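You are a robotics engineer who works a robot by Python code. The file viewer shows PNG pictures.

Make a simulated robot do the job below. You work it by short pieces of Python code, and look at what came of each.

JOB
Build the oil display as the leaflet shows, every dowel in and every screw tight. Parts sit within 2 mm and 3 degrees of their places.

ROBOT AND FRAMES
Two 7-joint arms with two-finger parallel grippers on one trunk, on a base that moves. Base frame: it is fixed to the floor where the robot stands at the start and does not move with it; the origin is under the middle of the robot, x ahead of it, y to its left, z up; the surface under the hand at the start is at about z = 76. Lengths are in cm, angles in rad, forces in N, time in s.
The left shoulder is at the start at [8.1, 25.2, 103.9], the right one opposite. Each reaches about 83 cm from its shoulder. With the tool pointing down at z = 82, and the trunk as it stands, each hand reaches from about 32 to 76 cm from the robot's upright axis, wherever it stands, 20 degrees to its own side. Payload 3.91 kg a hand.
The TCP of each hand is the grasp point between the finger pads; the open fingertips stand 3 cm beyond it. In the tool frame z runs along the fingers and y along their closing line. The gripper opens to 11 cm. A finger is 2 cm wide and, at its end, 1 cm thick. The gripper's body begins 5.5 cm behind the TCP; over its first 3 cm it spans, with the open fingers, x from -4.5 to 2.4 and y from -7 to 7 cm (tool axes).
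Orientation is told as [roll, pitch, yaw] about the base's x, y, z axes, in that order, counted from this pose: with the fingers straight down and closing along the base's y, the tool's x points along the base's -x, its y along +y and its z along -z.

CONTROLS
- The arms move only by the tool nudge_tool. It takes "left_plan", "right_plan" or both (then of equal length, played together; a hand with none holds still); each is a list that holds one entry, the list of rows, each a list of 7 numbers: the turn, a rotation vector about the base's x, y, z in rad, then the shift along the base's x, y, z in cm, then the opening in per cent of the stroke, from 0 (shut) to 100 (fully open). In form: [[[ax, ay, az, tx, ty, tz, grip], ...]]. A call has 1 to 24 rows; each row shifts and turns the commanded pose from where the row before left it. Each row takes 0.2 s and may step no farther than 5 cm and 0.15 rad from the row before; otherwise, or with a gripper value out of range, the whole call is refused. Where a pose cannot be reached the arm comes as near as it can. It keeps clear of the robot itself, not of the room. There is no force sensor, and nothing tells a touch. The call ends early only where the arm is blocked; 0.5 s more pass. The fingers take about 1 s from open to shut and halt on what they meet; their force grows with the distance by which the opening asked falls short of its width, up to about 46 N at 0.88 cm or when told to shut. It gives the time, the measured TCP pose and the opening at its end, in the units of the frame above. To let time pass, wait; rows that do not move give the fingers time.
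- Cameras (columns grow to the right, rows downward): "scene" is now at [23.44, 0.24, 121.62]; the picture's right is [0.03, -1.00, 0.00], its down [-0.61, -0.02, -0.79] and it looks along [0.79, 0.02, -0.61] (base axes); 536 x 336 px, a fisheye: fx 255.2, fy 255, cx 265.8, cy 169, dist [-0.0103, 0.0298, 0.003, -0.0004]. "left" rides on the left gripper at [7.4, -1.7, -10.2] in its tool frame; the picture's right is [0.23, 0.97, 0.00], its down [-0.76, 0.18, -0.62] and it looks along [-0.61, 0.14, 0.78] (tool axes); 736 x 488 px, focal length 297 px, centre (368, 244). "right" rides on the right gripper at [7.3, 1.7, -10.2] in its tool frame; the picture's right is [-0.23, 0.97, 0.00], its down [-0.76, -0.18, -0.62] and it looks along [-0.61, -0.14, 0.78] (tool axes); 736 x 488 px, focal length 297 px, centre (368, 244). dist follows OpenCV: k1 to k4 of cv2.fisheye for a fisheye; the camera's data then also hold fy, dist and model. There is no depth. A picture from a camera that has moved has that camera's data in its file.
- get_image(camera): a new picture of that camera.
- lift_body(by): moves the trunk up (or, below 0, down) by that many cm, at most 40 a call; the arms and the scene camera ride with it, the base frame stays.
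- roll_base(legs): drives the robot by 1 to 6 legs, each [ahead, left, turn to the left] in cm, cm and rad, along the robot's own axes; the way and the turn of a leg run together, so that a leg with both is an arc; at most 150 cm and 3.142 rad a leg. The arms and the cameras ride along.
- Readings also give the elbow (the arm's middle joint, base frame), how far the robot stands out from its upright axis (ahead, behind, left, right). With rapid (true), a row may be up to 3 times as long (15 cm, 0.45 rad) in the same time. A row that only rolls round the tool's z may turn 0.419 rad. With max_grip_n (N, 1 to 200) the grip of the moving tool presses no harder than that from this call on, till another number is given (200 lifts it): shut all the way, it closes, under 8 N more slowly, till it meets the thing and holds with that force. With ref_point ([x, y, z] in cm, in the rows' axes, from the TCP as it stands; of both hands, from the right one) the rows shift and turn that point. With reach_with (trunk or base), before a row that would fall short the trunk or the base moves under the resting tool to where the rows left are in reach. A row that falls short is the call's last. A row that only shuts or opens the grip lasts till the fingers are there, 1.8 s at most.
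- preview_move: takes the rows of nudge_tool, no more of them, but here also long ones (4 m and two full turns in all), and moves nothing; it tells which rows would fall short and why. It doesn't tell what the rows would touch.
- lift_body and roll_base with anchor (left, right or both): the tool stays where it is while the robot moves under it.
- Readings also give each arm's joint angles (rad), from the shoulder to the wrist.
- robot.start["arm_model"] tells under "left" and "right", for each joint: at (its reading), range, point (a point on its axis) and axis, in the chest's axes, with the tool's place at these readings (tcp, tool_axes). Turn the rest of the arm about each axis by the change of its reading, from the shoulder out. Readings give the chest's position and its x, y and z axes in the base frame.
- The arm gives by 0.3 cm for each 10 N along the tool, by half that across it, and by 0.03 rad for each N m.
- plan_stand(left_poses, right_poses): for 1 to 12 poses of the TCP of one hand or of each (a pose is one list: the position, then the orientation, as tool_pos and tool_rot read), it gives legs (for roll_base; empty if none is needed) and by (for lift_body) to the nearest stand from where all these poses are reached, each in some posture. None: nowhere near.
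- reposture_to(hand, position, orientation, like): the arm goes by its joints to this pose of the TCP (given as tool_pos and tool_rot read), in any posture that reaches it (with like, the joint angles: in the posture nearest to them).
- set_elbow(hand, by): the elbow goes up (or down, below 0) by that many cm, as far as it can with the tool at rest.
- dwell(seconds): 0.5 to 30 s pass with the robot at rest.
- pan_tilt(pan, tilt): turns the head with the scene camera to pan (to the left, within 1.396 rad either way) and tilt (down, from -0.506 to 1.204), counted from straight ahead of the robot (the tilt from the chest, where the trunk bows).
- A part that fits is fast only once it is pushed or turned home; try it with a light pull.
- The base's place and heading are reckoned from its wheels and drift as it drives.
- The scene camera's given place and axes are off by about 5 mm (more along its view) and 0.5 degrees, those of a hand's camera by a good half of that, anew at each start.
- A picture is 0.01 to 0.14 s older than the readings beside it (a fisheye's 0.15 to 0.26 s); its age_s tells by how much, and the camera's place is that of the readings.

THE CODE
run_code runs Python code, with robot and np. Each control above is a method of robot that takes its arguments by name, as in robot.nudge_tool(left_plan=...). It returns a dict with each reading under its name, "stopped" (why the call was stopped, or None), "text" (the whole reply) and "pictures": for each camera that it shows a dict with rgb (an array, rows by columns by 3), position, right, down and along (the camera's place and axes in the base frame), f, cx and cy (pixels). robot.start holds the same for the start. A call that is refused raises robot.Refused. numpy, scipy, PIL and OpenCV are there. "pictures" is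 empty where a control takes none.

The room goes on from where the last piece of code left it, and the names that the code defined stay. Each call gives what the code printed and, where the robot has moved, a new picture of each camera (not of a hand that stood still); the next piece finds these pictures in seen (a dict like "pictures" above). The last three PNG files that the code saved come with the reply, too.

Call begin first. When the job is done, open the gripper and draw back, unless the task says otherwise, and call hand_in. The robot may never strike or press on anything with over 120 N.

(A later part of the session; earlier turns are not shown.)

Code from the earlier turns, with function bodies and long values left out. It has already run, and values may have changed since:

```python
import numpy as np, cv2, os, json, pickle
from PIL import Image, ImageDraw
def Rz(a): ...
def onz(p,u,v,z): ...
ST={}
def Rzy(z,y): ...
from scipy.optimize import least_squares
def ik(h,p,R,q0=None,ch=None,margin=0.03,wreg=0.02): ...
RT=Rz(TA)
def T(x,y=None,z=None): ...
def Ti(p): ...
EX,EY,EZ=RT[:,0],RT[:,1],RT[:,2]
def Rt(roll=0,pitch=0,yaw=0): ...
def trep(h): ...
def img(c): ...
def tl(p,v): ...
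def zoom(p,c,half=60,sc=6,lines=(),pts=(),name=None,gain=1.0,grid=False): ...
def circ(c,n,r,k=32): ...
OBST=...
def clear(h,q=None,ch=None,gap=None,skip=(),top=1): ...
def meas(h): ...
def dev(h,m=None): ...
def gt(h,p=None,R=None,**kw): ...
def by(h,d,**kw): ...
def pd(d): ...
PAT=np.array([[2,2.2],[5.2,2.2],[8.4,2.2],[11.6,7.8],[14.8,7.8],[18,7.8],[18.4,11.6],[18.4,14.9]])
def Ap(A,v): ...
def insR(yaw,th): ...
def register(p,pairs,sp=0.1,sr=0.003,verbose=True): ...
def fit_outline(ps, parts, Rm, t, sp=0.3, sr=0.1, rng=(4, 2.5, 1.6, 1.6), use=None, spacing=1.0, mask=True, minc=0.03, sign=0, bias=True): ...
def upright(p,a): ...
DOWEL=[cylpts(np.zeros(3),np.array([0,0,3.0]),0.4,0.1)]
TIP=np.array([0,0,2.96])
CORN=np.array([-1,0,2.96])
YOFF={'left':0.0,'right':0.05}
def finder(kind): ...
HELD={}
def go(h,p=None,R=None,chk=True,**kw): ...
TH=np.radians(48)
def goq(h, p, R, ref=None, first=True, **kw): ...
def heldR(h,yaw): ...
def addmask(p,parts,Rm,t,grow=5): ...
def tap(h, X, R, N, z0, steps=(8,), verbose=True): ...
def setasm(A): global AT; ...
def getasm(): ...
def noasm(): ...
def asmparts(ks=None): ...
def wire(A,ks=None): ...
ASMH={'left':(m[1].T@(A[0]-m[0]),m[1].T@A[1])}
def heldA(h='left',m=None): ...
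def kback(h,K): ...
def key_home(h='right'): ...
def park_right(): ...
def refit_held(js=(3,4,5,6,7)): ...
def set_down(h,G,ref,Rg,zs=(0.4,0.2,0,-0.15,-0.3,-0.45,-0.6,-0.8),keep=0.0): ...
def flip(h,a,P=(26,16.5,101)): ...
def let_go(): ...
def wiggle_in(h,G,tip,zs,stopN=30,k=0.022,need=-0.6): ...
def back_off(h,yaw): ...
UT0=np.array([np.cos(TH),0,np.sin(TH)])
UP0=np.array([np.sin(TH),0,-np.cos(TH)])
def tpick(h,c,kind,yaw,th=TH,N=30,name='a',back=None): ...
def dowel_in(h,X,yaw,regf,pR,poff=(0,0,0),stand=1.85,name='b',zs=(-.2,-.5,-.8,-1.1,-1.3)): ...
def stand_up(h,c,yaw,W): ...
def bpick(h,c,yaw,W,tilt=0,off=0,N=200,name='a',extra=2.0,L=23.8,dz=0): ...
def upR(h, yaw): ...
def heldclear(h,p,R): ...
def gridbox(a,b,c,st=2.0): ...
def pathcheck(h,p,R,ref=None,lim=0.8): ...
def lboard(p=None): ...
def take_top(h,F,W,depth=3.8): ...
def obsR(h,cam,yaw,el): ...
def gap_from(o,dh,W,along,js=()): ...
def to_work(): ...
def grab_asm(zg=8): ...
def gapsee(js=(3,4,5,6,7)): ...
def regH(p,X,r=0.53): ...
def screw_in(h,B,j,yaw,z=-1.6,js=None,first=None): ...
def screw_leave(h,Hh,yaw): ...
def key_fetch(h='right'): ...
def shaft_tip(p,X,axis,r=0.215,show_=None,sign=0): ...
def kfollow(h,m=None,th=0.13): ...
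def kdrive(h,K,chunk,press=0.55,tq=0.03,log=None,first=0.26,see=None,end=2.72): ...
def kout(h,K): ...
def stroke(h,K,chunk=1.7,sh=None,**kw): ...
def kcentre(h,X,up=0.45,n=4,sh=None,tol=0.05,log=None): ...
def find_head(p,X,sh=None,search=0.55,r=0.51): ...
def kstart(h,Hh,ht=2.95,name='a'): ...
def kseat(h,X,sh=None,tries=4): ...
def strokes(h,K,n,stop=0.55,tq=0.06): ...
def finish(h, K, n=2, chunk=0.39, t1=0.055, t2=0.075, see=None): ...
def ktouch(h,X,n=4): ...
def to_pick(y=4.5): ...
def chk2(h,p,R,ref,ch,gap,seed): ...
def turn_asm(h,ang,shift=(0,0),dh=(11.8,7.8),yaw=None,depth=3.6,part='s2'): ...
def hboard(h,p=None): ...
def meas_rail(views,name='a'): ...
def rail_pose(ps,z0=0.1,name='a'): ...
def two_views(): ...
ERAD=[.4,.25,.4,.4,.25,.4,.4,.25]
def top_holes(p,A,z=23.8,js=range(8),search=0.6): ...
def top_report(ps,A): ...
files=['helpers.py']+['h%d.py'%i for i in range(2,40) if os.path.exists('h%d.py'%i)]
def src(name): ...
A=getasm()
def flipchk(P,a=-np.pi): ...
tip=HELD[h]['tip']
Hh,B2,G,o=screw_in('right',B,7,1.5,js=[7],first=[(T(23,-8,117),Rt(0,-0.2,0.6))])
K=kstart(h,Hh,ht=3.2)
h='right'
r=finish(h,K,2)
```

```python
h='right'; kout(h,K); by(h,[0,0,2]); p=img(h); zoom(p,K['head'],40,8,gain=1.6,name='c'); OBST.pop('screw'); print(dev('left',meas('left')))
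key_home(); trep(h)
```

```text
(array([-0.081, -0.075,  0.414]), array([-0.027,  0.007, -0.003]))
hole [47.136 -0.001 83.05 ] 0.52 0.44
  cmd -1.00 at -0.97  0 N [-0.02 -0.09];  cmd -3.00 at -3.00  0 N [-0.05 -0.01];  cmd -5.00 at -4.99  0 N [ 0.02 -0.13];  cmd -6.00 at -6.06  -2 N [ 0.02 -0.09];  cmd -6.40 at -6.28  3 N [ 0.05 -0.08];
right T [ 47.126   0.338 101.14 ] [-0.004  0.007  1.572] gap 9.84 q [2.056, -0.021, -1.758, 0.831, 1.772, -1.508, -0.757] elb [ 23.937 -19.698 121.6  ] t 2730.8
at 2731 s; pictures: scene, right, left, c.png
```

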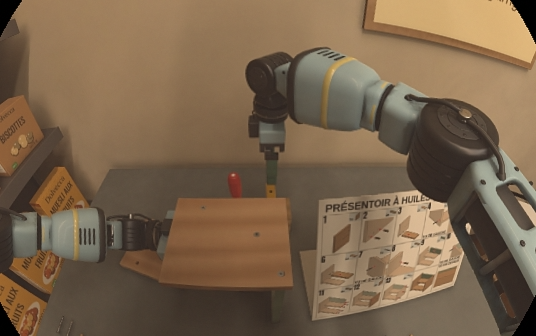

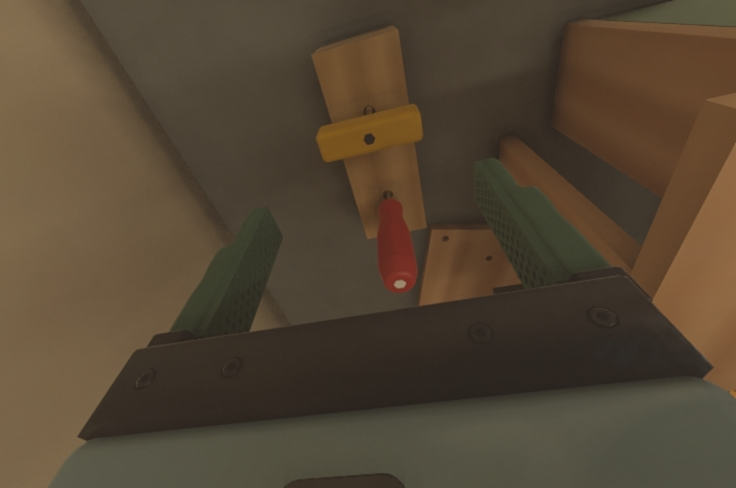

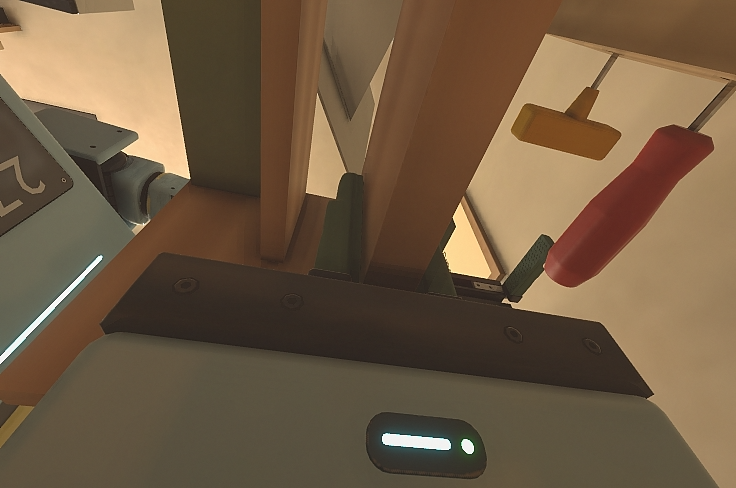

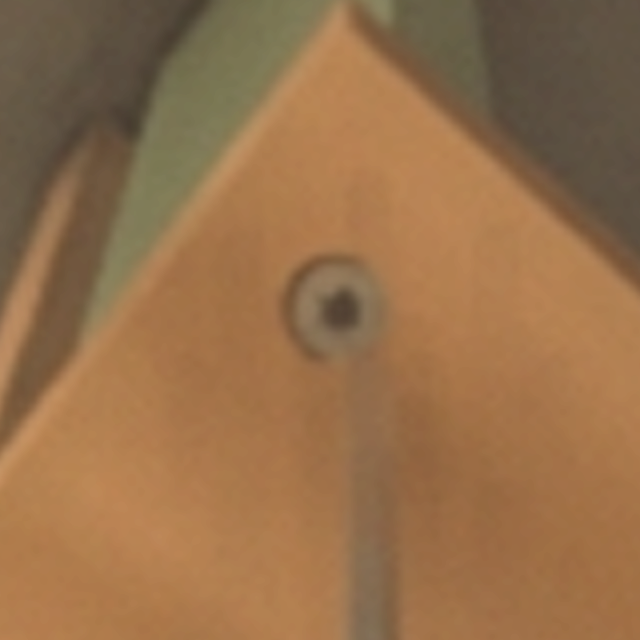

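```python
src('park_right'); park_right()
h='left'; m=meas(h); Bn=heldA(); Rl_=RT.T@Bn[1]; yw=np.arctan2(Rl_[1,0],Rl_[0,0]); Rf=RT@Rz(yw)@np.diag([1,-1,-1.])
piv=np.array([4.9,2.2,8.5]); Xp=Ap(Bn,piv); t0=Xp-Rf@piv; t0[2]=99.8; print(Ti(t0))
p=img(h); F=fit_outline([p],asmparts(['A','s2','rail']),Rf,t0,sp=[0.15,0.05,0.05],sr=[0.003,0.003,0.005],spacing=1.5,rng=(2.5,1.6,1.6)); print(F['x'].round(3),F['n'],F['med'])
zoom(p,[368,160],(260,160),1.8,wire((F['R'].T@F['t']*0+F['t'],F['R']),['A','s2','rail']),gain=1.2,name='b')
```

```text
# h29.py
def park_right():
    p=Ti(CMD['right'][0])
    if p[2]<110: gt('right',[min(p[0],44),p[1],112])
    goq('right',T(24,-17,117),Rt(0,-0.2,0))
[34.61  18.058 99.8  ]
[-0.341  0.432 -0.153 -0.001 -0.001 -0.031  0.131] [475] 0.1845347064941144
at 2735 s; pictures: scene, right, b.png
```

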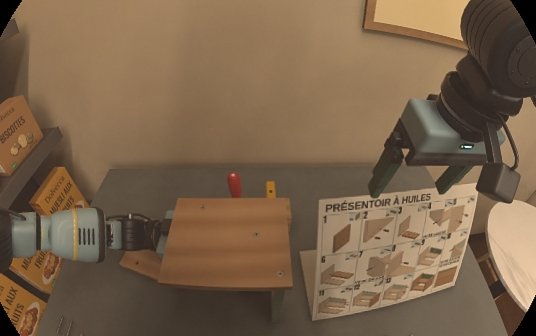

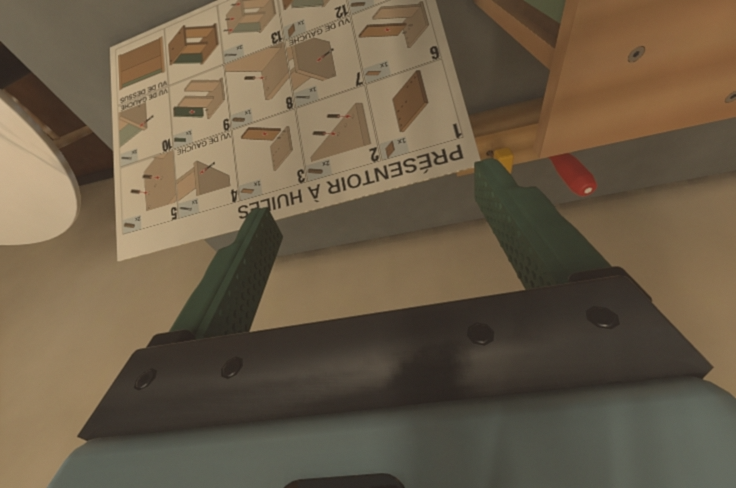

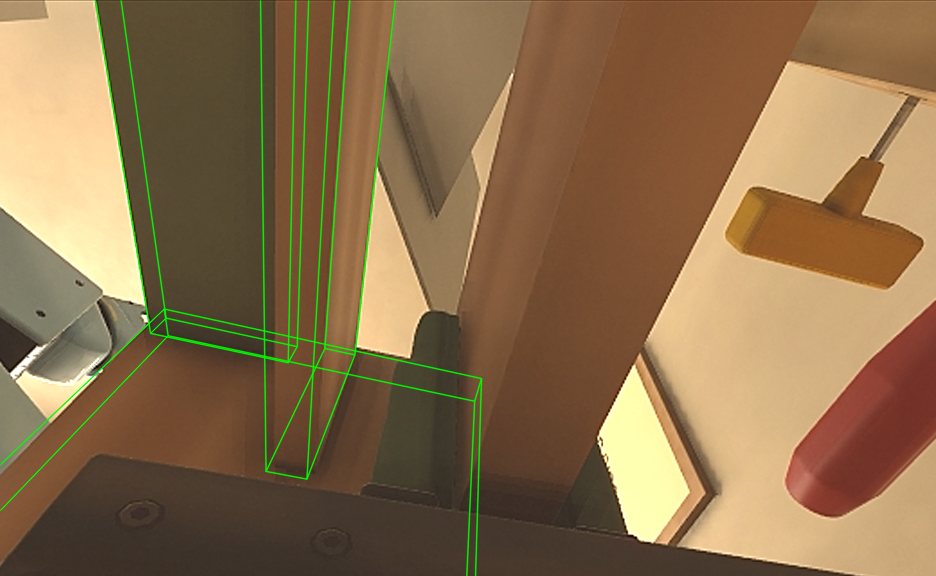

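```python
h='left'; m=meas(h); ASMH[h]=(m[1].T@(t0-m[0]),m[1].T@Rf); noasm()
by(h,[0,0,2.5],step=1.0,free=False); print(dev(h)); gt(h,[27,16,97],step=2)
flip(h,np.pi,P=(25.5,17,104.5)); print(dev(h),ST['left_finger_gap'])
gt(h,[13,17,92],step=2)
p=img(h); zoom(p,[368,160],(260,160),1.8,wire(heldA(),['A','s2','rail']),gain=1.2,name='b'); print((RT.T@heldA()[1]).round(3))
```

```text
(array([ 0.013, -0.056, -0.073]), array([-0.001, -0.   , -0.001]))
flip (2.3, 'key') 2.7 0.857
(array([ 0.076, -0.102, -0.058]), array([ 0.003,  0.009, -0.001])) 1.59
[[ 0.005  1.    -0.006]
 [-1.     0.005  0.027]
 [ 0.027  0.006  1.   ]]
at 2746 s; pictures: scene, left, b.png
```

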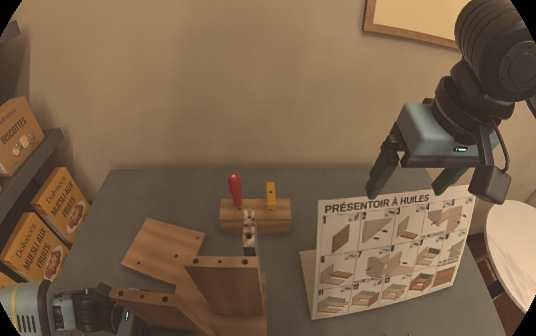

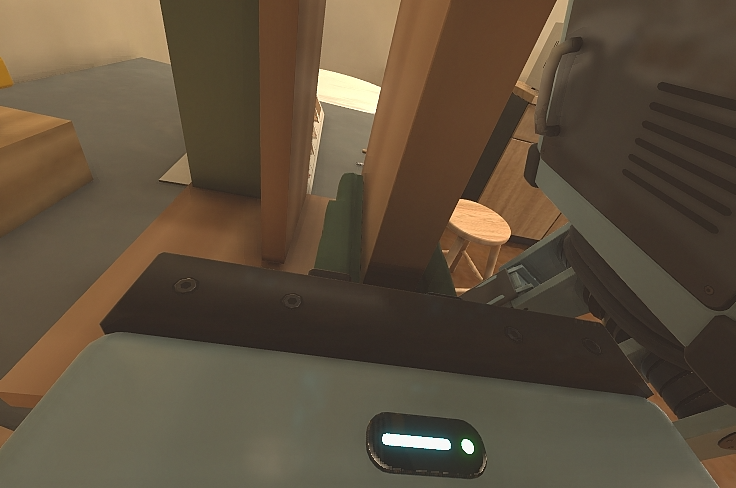

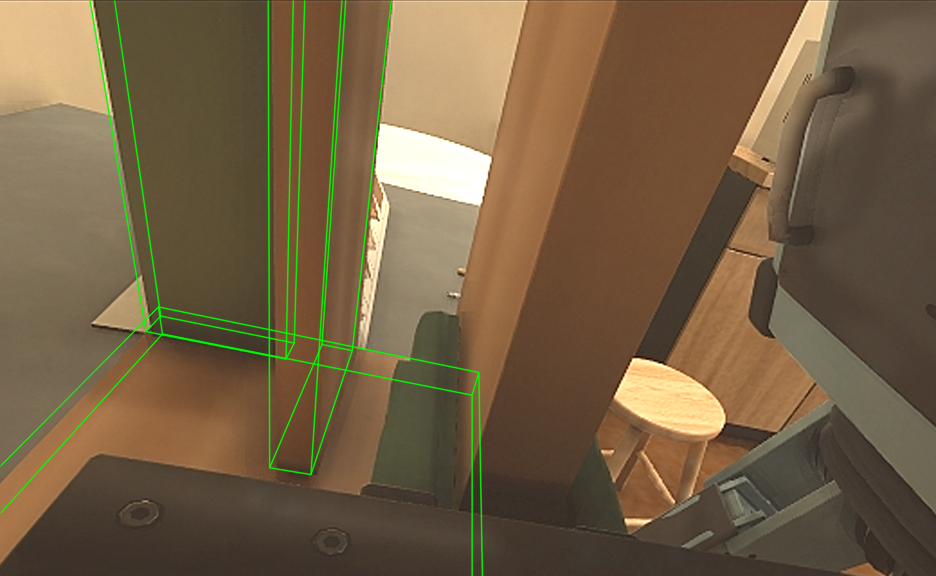

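```python
h='left'; t,Rl=ASMH[h]
set_down(h,T(6.5,21.5,77.6),t,RT@Rz(-np.pi/2),zs=(0.5,0.3,0.15,0,-0.15,-0.3,-0.45,-0.6)); print(Ti(heldA()[0]),(RT.T@heldA()[1]).round(3))
let_go()
for n in ['tpick','dowel_in','to_pick','to_work','reloc','back_off','tap','pickR','insR']: src(n)
```

```text
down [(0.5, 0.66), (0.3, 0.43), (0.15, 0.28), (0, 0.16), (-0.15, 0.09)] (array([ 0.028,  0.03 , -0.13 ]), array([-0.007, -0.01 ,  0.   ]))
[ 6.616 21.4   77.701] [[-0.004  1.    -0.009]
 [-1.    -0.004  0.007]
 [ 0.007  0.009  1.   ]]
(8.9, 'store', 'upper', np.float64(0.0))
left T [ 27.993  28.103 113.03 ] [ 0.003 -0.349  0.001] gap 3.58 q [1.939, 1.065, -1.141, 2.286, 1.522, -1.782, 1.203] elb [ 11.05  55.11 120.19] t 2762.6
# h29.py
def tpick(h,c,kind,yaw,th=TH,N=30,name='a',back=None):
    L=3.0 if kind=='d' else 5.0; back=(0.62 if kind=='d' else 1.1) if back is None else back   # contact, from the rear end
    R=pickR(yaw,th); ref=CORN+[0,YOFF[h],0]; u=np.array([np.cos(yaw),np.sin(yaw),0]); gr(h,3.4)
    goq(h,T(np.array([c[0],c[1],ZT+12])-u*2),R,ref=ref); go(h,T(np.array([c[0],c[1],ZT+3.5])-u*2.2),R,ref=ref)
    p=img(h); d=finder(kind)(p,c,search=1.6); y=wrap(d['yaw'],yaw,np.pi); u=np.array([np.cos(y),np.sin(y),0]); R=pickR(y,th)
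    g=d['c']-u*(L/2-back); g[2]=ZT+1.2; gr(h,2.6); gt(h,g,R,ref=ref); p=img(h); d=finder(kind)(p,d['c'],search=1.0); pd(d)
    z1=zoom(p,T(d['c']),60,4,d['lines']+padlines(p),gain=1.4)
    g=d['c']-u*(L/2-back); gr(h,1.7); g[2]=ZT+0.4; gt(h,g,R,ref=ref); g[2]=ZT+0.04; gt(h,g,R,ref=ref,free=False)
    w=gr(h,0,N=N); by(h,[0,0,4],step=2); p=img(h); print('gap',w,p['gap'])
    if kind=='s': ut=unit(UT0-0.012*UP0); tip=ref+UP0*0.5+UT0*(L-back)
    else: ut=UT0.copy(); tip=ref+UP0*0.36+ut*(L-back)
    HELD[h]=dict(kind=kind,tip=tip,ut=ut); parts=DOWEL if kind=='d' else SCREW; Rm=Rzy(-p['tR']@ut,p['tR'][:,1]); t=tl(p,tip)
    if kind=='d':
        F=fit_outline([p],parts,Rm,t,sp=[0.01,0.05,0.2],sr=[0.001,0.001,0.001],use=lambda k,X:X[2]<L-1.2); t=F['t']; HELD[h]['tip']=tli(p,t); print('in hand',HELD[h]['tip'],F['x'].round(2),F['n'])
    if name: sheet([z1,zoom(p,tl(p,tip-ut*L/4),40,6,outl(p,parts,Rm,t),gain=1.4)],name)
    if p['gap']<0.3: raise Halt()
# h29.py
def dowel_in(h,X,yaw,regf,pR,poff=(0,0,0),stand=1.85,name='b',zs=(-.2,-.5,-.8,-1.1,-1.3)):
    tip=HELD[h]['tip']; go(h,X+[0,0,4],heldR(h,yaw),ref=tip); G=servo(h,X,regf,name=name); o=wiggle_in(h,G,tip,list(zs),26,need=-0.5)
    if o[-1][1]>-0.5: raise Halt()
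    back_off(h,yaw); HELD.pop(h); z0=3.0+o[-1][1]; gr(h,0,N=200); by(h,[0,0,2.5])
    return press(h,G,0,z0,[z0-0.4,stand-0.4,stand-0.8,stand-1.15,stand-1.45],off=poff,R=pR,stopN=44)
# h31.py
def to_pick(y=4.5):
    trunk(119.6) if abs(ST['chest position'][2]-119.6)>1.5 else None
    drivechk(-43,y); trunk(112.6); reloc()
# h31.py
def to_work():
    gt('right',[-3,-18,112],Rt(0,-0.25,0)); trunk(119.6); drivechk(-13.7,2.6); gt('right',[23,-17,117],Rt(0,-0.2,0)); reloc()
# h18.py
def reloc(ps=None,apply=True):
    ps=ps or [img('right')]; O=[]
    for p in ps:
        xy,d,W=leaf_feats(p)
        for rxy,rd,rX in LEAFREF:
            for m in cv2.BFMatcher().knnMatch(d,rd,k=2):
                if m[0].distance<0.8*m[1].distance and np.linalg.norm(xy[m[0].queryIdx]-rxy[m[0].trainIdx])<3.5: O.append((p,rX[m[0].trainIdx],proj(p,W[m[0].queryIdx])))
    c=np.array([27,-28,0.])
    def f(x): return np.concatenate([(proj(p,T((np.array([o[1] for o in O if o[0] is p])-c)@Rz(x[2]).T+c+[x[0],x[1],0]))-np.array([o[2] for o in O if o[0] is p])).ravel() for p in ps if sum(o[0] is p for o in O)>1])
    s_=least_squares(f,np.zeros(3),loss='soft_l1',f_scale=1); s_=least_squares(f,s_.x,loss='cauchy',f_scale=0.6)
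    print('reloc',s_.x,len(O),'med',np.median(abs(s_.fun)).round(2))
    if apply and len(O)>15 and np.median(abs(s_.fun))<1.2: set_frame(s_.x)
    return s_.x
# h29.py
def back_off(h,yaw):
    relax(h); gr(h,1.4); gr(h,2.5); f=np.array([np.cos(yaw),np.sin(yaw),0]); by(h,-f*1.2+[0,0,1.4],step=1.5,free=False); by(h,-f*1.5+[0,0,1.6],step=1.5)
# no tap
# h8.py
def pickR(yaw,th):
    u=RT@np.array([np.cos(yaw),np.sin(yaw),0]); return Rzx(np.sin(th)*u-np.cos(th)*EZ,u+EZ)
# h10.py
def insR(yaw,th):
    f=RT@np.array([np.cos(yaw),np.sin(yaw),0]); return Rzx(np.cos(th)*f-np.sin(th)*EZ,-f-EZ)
at 2763 s; pictures: scene, left
```

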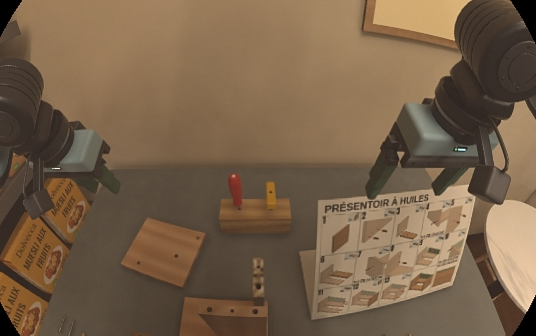

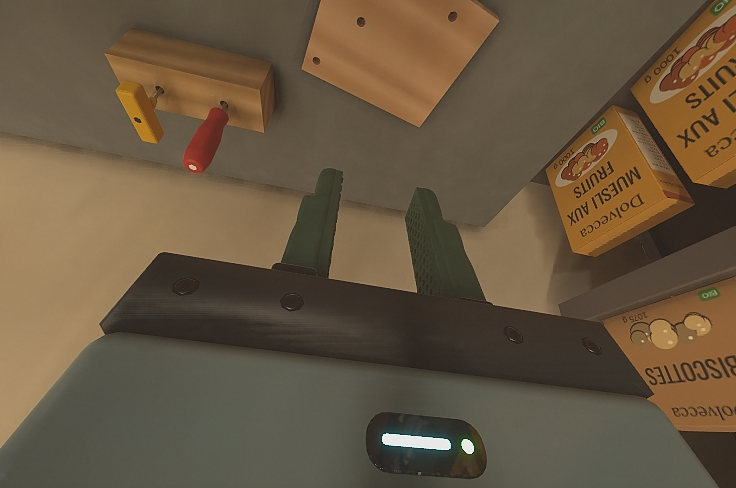

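```python
for n in ['press','push','drivechk','regH','standing_dowel','goq']: src(n)
import dis
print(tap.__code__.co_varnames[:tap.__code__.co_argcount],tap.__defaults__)
to_pick(5.5); trep('left'); trep('right')
```

```text
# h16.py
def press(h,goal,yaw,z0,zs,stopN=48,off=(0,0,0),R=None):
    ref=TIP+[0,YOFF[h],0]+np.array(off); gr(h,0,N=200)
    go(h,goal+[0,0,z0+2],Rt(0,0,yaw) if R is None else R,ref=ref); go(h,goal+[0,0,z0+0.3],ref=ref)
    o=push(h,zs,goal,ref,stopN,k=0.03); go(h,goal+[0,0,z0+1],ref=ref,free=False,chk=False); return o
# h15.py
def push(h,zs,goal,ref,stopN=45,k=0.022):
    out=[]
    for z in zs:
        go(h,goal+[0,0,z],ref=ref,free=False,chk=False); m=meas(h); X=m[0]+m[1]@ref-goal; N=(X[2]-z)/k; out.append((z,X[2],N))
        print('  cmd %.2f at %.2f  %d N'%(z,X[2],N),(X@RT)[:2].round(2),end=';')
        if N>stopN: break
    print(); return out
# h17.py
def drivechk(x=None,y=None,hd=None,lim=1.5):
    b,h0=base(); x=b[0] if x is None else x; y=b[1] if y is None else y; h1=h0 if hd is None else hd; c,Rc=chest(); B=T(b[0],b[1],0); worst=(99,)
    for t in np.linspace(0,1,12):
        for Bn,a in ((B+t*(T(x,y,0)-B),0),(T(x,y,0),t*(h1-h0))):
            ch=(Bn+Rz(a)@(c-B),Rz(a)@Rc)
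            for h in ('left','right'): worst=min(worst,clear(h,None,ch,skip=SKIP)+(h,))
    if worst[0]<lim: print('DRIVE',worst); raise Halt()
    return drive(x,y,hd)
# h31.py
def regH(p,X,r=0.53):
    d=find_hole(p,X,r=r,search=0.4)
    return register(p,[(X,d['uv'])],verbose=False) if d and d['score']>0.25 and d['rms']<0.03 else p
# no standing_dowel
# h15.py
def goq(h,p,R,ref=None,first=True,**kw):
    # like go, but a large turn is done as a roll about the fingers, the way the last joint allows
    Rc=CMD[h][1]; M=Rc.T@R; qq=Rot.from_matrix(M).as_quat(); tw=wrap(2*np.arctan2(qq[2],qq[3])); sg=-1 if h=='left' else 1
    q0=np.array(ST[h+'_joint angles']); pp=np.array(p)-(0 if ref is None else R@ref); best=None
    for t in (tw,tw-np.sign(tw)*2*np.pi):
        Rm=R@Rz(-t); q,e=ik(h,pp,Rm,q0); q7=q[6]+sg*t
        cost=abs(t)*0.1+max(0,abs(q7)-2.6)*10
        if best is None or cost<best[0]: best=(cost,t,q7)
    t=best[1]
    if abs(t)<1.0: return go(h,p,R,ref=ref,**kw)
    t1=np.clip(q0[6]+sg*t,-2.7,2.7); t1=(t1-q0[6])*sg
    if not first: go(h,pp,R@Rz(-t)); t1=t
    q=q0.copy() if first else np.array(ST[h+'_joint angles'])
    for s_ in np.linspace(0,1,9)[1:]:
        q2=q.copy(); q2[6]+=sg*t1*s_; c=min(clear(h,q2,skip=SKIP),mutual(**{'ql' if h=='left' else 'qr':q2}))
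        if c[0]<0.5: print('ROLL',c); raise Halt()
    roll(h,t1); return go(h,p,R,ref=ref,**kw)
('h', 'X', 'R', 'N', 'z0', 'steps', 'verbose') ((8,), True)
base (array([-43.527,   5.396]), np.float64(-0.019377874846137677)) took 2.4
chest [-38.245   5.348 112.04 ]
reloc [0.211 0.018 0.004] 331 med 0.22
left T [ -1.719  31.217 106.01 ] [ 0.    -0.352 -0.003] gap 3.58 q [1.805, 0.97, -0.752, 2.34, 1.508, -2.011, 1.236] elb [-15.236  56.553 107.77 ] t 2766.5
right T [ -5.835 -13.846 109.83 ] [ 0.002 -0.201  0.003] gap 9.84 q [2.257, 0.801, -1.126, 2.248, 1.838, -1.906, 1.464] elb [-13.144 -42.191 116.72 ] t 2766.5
at 2766 s; pictures: scene, right, left
```

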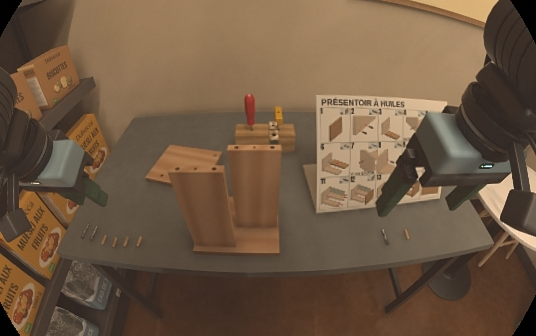

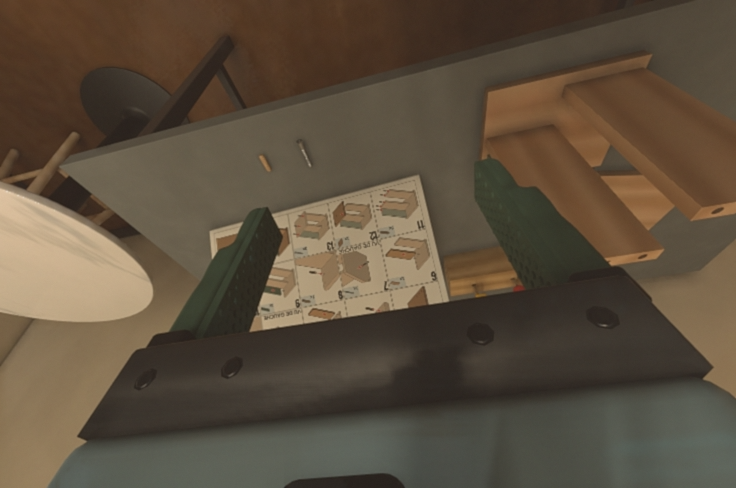

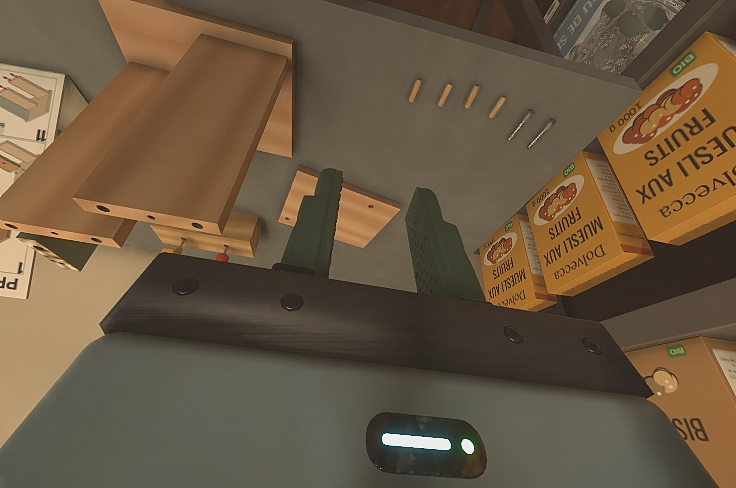

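```python
src('top_report'); src('finder'); src('pd'); src('viewpose')
p=img('left')
LP=[]
for uv,kind in [((415,90),'d'),((445,95),'d'),((471,96),'d'),((497,106),'d'),((521,124),'s'),((541,133),'s')]:
    c=Ti(onz(p,uv,76.4)); 
    try: d=finder(kind)(p,c,search=1.0); pd(d); LP.append((kind,d['c'],d['yaw']))
    except Exception as e: print(c,e)
p=img('right'); RP=[]
for uv,kind in [((265,162),'d'),((305,153),'s')]:
    c=Ti(onz(p,uv,76.4)); d=finder(kind)(p,c,search=1.0); pd(d); RP.append((kind,d['c'],d['yaw']))
A=getasm(); print(Ti(A[0]))
h='left'; gt(h,[4,24,114]); gt(h,[14,14,114],Rt(0,-0.35,0)); p=img(h); o=top_holes(p,A); print({j:(Ti(d['X'])-Ti(Ap(A,[*PAT[j],23.8]))).round(2) for j,d in o.items()})
```

```text
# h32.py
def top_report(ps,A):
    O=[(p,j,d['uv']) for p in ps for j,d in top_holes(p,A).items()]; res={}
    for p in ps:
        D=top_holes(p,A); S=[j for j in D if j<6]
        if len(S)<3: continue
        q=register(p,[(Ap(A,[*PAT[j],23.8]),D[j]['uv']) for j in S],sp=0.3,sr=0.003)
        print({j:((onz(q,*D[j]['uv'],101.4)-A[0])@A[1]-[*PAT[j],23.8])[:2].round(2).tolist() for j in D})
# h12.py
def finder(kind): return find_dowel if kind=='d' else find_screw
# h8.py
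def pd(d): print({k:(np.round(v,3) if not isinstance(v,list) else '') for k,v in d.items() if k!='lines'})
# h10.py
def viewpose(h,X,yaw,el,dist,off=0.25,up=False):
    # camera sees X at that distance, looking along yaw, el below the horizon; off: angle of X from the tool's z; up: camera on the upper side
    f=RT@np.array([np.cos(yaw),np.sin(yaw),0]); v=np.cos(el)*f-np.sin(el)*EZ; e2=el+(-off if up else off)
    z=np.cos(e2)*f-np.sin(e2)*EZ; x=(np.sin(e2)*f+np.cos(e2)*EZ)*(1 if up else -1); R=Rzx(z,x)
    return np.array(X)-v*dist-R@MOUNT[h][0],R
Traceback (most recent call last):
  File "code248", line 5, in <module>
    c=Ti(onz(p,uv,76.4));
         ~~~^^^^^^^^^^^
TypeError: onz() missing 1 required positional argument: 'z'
at 2766 s; pictures: none, as the robot has not moved
```

```python
p=img('left')
LP=[]
for uv,kind in [((415,90),'d'),((445,95),'d'),((471,96),'d'),((497,106),'d'),((521,124),'s'),((541,133),'s')]:
    c=Ti(onz(p,*uv,76.4)); 
    try: d=finder(kind)(p,c,search=1.0); pd(d); LP.append((kind,d['c'],d['yaw']))
    except Exception as e: print(c,e)
p=img('right'); RP=[]
for uv,kind in [((265,162),'d'),((305,153),'s')]:
    c=Ti(onz(p,*uv,76.4)); d=finder(kind)(p,c,search=1.0); pd(d); RP.append((kind,d['c'],d['yaw']))
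A=getasm(); print(Ti(A[0]))
h='left'; gt(h,[4,24,114]); gt(h,[14,14,114],Rt(0,-0.35,0)); p=img(h); o=top_holes(p,A); print({j:(Ti(d['X'])-Ti(Ap(A,[*PAT[j],23.8]))).round(2) for j,d in o.items()})
```

```text
{'c': array([ 8.678, 36.876, 76.4  ]), 'yaw': np.float64(3.114), 'L': np.float64(2.9), 'r': np.float64(0.472), 'rms': np.float64(0.091)}
{'c': array([ 8.24 , 40.771, 76.4  ]), 'yaw': np.float64(-3.154), 'L': np.float64(2.887), 'r': np.float64(0.47), 'rms': np.float64(0.092)}
{'c': array([ 7.601, 44.127, 76.4  ]), 'yaw': np.float64(-3.074), 'L': np.float64(2.879), 'r': np.float64(0.463), 'rms': np.float64(0.086)}
{'c': array([ 8.104, 47.994, 76.4  ]), 'yaw': np.float64(-3.147), 'L': np.float64(2.903), 'r': np.float64(0.465), 'rms': np.float64(0.099)}
{'c': array([ 9.734, 52.447, 76.4  ]), 'yaw': np.float64(3.1), 'score': np.float32(0.317)}
{'c': array([10.435, 56.051, 76.4  ]), 'yaw': np.float64(3.075), 'score': np.float32(0.295)}
{'c': array([  9.379, -32.587,  76.4  ]), 'yaw': np.float64(3.132), 'L': np.float64(2.813), 'r': np.float64(0.498), 'rms': np.float64(0.064)}
{'c': array([  9.377, -25.879,  76.4  ]), 'yaw': np.float64(0.025), 'score': np.float32(0.286)}
[ 6.618 21.401 77.6  ]
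{3: array([-0.53,  0.15,  0.  ]), 4: array([-0.56,  0.15,  0.  ]), 5: array([-0.58,  0.15,  0.  ]), 6: array([-0.55,  0.1 ,  0.  ]), 7: array([-0.55,  0.13,  0.  ])}
at 2769 s; pictures: scene, left
```

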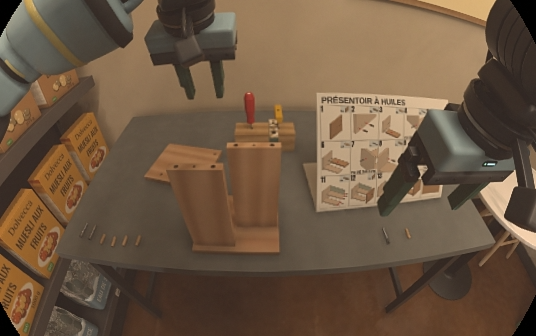

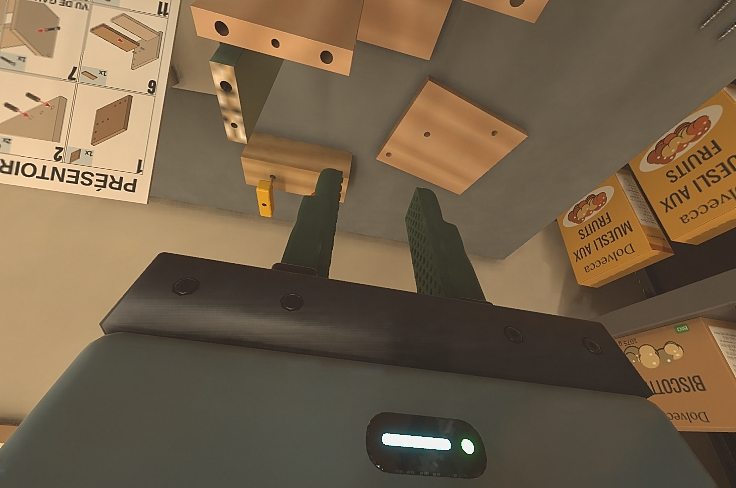

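```python
for n in ['register','regA2','find_hole']: src(n)
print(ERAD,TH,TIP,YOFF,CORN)
def fit_top(ps,A,search=0.7):
    O=[(j,d['X']) for p in ps for j,d in top_holes(p,A,search=search).items()]
    mk=lambda x:(A[0]+[x[0],x[1],0],Rz(x[2])@A[1])
    f=least_squares(lambda x:np.concatenate([(Ap(mk(x),[*PAT[j],23.8])-X)[:2] for j,X in O]),np.zeros(3),loss='soft_l1',f_scale=0.05)
    A2=mk(f.x); Rl=RT.T@A2[1]; print('top',Ti(A2[0]).round(2),'yaw %.4f'%np.arctan2(Rl[1,0],Rl[0,0]),[j for j,X in O],'max res',abs(f.fun).max().round(3)); return A2
h='left'; ps=[p]; A=(A[0]+RT@np.array([-0.55,0.14,0]),A[1]); gt(h,[5,13,114],Rt(0,-0.35,0)); p=img(h); ps.append(p); fit_top([p],A); A=fit_top(ps,A); setasm(A)
```

```text
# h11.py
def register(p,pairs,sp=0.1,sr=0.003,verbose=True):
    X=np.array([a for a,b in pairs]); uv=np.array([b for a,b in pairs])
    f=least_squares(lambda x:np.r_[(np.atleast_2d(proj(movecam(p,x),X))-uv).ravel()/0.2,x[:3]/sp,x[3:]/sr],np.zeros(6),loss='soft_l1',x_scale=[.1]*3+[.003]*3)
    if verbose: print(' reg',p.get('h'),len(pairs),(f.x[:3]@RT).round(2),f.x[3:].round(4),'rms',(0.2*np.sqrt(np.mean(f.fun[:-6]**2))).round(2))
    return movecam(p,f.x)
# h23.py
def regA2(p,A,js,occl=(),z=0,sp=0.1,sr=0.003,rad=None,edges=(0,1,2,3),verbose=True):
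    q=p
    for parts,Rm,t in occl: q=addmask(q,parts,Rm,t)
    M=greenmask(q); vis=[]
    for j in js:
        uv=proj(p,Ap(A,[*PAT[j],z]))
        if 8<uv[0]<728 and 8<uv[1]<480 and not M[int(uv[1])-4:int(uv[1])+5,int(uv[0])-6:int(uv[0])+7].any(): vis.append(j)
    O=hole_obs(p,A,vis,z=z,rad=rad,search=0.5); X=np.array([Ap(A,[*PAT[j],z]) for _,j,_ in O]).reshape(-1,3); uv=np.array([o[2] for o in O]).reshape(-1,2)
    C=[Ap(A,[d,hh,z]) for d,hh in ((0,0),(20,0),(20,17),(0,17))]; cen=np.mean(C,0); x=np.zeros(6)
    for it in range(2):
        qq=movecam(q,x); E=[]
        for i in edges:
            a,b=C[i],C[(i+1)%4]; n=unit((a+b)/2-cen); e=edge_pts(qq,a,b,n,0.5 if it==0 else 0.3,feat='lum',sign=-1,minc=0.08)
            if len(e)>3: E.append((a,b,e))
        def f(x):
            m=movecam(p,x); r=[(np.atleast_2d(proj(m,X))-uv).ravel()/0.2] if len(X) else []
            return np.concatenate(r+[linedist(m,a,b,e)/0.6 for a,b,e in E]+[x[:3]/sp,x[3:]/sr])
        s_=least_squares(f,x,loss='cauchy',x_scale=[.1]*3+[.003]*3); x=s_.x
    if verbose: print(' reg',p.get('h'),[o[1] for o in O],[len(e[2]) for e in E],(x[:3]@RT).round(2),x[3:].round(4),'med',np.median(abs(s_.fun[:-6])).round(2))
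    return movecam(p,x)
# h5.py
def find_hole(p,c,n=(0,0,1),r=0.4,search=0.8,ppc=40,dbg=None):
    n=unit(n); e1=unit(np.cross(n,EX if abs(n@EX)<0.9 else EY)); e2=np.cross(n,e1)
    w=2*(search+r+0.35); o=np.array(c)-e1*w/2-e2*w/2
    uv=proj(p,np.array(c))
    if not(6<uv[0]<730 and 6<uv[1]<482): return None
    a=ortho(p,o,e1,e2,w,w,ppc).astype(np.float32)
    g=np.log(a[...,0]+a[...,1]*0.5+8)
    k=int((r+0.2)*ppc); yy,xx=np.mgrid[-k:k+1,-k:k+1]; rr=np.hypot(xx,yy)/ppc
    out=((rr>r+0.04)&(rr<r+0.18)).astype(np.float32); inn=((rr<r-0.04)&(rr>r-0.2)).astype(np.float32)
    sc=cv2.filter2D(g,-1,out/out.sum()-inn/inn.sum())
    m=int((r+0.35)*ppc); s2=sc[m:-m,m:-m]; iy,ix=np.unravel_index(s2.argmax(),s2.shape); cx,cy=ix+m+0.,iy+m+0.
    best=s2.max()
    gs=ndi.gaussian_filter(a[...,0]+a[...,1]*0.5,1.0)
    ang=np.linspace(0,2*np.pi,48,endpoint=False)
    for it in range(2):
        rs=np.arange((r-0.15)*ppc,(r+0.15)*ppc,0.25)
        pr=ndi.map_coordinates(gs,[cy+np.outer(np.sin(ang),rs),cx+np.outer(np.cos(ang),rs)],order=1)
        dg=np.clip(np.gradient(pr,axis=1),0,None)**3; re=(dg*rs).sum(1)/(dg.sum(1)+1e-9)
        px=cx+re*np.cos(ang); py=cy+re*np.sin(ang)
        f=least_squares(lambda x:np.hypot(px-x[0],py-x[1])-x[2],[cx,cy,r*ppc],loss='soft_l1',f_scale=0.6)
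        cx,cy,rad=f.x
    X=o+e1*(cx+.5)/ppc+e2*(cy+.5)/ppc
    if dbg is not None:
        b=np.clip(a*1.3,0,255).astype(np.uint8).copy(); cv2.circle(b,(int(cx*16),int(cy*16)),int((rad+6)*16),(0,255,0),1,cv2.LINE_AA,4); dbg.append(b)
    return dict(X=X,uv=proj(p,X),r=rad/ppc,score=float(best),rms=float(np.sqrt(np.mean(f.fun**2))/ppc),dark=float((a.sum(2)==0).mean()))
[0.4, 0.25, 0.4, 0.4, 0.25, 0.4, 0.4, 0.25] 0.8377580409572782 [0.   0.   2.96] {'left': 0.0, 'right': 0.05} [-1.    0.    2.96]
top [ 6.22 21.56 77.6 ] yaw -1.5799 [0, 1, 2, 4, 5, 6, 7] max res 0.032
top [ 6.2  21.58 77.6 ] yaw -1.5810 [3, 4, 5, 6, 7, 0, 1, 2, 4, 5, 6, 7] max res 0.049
at 2770 s; pictures: scene, left
```

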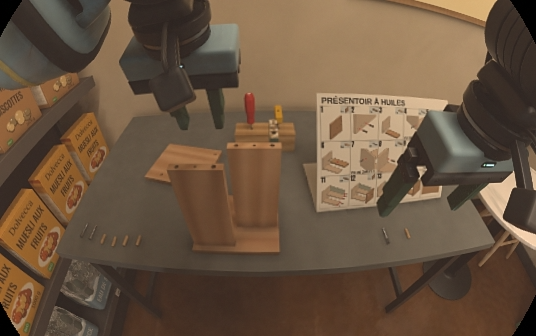

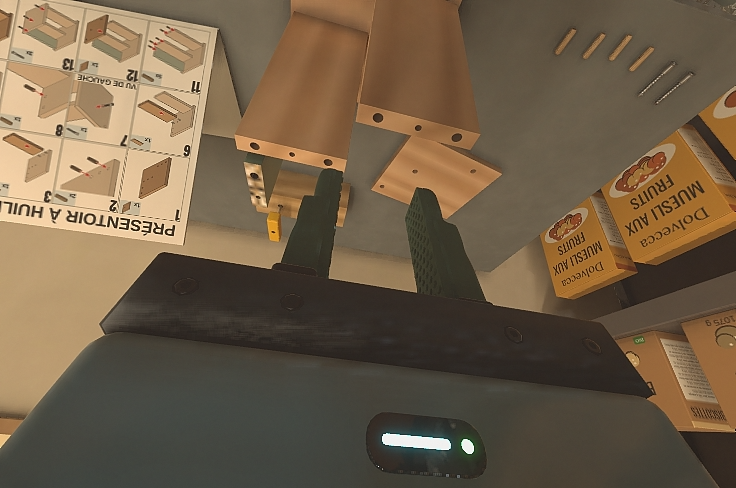

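```python
code=r'''
def fit_top(ps,A,search=0.7):
    O=[(j,d['X']) for p in ps for j,d in top_holes(p,A,js=[j for j in range(8) if j not in FILLED],search=search).items()]
    mk=lambda x:(A[0]+[x[0],x[1],0],Rz(x[2])@A[1])
    f=least_squares(lambda x:np.concatenate([(Ap(mk(x),[*PAT[j],23.8])-X)[:2] for j,X in O]),np.zeros(3),loss='soft_l1',f_scale=0.05)
    A2=mk(f.x); Rl=RT.T@A2[1]; print('top',Ti(A2[0]).round(2),'yaw %.4f'%np.arctan2(Rl[1,0],Rl[0,0]),[j for j,X in O],'max res',abs(f.fun).max().round(3)); return A2
def regT(p,A,h=None,verbose=True):
    q=p
    if h and h in HELD: q=addmask(q,DOWEL,Rzy(-p['tR']@HELD[h]['ut'],p['tR'][:,1]),tl(p,HELD[h]['tip']))
    for j in FILLED: q=addmask(q,DOWEL,A[1],Ap(A,[*PAT[j],23.8-1.7]))
    D=top_holes(q,A,js=[j for j in range(8) if j not in FILLED],search=0.45)
    if verbose: print(' holes',list(D),end='')
    if not D: return p
    return register(p,[(Ap(A,[*PAT[j],23.8]),D[j]['uv']) for j in D],sp=0.2,sr=0.002,verbose=verbose)
'''
open('h33.py','w').write(code); exec(code); FILLED=[]; files.append('h33.py'); src('addmask'); src('greenmask')
ref0=CORN
for h,js in (('left',(0,2,3,5,6)),('right',(5,6))):
    tipd=CORN+[0,YOFF[h],0]+UP0*0.36+UT0*(3-0.62)
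    for j in js:
        X=Ap(A,[*PAT[j],23.8]); row=[]
        for yaw in ((0,-0.3,-0.6) if h=='left' else (0,0.3,0.6)):
            R=insR(yaw,TH); q,e=ik(h,X+[0,0,-1.3]-R@tipd,R); row.append((yaw,round(e,2),clear(h,q,gap=0.8),q.round(1).tolist()))
        print(h,j,Ti(X).round(1)); [print('   ',r) for r in row]
```

```text
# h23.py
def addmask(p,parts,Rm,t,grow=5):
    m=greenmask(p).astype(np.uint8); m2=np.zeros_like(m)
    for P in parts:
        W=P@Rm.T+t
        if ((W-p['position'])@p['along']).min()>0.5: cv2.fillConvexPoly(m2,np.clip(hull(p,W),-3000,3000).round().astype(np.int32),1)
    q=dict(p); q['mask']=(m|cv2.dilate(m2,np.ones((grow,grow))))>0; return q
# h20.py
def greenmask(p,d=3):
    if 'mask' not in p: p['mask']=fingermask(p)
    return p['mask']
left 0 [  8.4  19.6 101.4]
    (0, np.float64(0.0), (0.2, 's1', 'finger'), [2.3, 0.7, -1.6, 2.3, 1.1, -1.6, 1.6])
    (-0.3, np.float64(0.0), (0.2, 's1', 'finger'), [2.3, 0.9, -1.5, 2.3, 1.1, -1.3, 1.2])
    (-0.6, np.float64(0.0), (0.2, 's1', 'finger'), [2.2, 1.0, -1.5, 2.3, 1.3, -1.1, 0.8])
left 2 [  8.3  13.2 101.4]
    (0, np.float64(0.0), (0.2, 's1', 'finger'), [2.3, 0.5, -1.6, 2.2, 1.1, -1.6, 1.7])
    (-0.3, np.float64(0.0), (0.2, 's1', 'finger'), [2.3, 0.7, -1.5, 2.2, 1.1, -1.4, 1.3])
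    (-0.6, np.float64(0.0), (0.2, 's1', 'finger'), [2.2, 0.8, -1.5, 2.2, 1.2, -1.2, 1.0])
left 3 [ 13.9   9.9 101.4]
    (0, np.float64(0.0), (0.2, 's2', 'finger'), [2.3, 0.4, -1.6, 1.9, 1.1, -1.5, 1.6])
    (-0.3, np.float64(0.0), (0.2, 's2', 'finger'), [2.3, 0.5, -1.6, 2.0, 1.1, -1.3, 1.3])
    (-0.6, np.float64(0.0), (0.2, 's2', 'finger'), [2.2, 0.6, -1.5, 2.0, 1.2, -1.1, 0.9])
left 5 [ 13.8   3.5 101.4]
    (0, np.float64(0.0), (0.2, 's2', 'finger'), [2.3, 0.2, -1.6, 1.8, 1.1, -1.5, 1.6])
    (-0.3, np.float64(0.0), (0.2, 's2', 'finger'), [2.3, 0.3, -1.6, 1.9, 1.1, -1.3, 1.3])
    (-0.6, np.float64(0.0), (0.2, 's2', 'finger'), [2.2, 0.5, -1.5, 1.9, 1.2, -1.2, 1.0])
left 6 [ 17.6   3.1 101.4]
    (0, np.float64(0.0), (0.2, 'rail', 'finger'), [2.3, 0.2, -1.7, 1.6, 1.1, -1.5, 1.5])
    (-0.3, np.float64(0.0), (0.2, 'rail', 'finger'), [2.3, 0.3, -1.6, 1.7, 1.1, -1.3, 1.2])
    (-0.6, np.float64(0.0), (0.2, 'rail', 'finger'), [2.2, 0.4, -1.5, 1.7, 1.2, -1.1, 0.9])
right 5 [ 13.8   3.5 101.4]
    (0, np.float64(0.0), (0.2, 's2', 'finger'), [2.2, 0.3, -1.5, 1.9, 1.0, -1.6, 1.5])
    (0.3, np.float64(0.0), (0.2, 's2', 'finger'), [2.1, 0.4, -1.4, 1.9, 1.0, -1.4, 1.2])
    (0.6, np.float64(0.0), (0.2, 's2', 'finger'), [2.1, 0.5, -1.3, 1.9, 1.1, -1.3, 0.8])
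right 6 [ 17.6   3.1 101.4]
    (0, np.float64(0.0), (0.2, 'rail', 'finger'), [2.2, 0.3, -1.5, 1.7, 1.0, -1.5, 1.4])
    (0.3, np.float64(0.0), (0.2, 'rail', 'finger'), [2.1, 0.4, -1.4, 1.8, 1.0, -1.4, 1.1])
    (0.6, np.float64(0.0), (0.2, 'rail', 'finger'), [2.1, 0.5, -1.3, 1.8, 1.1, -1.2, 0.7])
at 2770 s; pictures: none, as the robot has not moved
```

```python
gt('left',[0,33,110],Rt(0,-0.35,0))
h='right'; gt(h,[-2,-28,98],Rt(0,-0.35,0)); tpick(h,RP[0][1],'d',0.0); trep(h)
```

```text
{'c': array([  9.282, -32.668,  76.4  ]), 'yaw': np.float64(3.137), 'L': np.float64(2.967), 'r': np.float64(0.413), 'rms': np.float64(0.069)}
gap 0.61 0.61
in hand [0.895 0.07  4.527] [ 0.    0.02 -0.05  0.   -0.   -0.   -0.89] [24]
right T [  6.847 -32.51   82.77 ] [-0.003  0.836  3.132] gap 0.61 q [1.593, 1.346, -1.58, 2.131, 0.349, -0.801, -1.822] elb [-28.839 -51.623 106.82 ] t 2784.4
at 2784 s; pictures: scene, right, left, a.png
```

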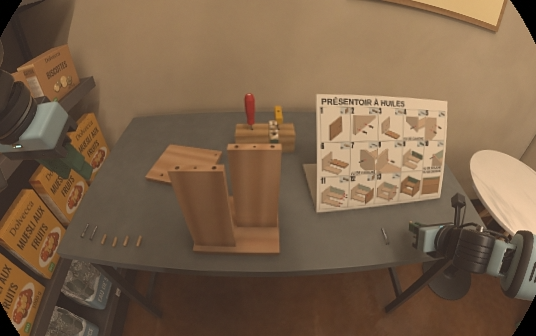

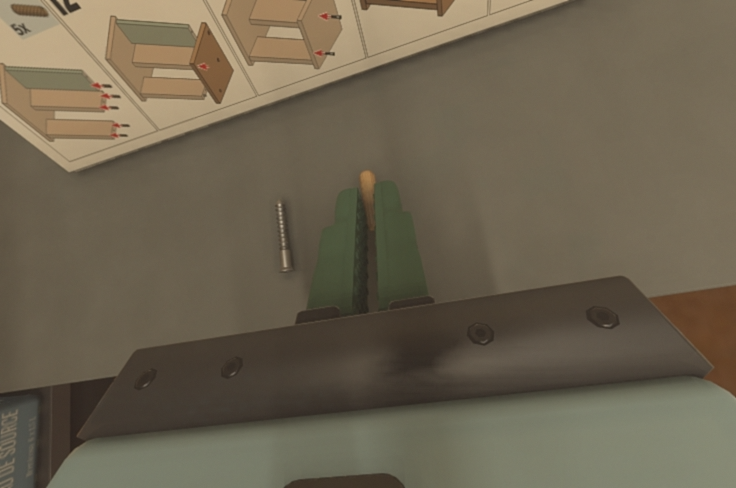

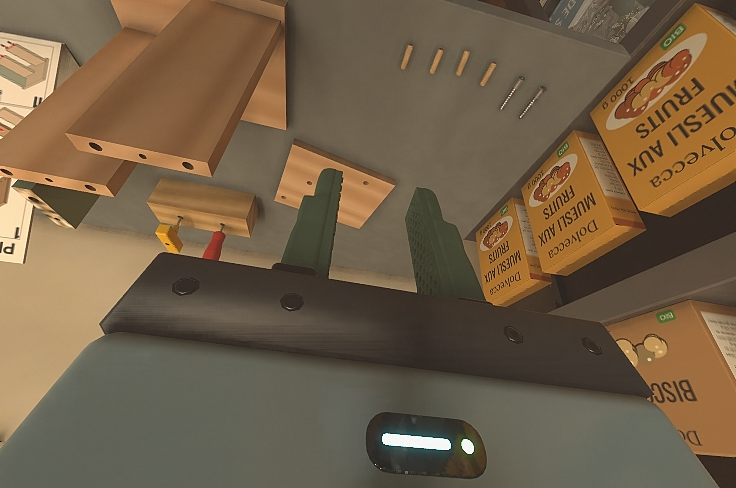

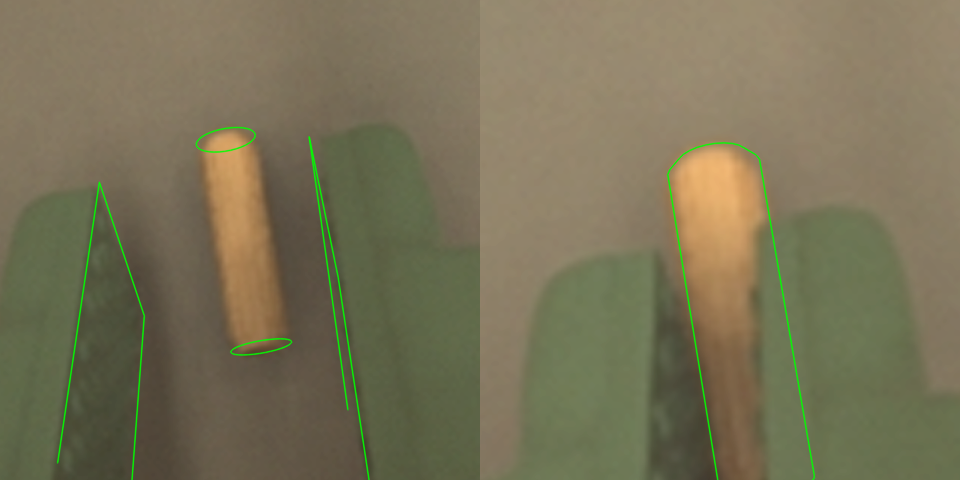

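```python
h='right'; A=getasm(); tip=HELD[h]['tip']; gt(h,[0,-26,100]); goq(h,T(0,-14,110),heldR(h,0.2)); X=Ap(A,[*PAT[6],23.8])
go(h,X+[0,0,6]-RT@[6,4,0],heldR(h,0.2),ref=tip); go(h,X+[0,0,4],ref=tip); p=img(h); q=regT(p,A,h); trep(h)
Image.fromarray(upright(q,zoom(q,X,(110,80),4,[circ(Ap(A,[*PAT[j],23.8]),EZ,ERAD[j]) for j in range(8)],gain=1.4))).save('a.png')
```

```text
REACH right 7 7 1.2 [ 2.97  1.32 -2.46  2.51  0.9  -1.09 -1.81] to [  0. -26. 100.]
Traceback (most recent call last):
  File "code253", line 1, in <module>
    h='right'; A=getasm(); tip=HELD[h]['tip']; gt(h,[0,-26,100]); goq(h,T(0,-14,110),heldR(h,0.2)); X=Ap(A,[*PAT[6],23.8])
                                               ~~^^^^^^^^^^^^^^^
Halt
at 2784 s; pictures: none, as the robot has not moved
```

```python
h='right'; A=getasm(); tip=HELD[h]['tip']; gt(h,[8,-28,90]); gt(h,[14,-19,103]); goq(h,T(15,-11,110),heldR(h,0.2)); X=Ap(A,[*PAT[6],23.8])
go(h,X+[0,0,5]-RT@[1,4,0],heldR(h,0.2),ref=tip); go(h,X+[0,0,4],ref=tip); p=img(h); q=regT(p,A,h); trep(h)
Image.fromarray(upright(q,zoom(q,X,(110,80),4,[circ(Ap(A,[*PAT[j],23.8]),EZ,ERAD[j]) for j in range(8)],gain=1.4))).save('a.png')
```

```text
holes [3, 4, 5, 6, 7] reg right 5 [ 0.08 -0.06  0.  ] [-0.     0.001 -0.   ] rms 0.19
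right T [ 15.197   2.52  109.45 ] [-0.005 -0.729  0.204] gap 0.61 q [1.883, 0.202, -0.949, 1.719, 0.754, -1.792, 0.904] elb [ -4.797 -24.413 106.6  ] t 2792.3
at 2792 s; pictures: scene, right, a.png
```

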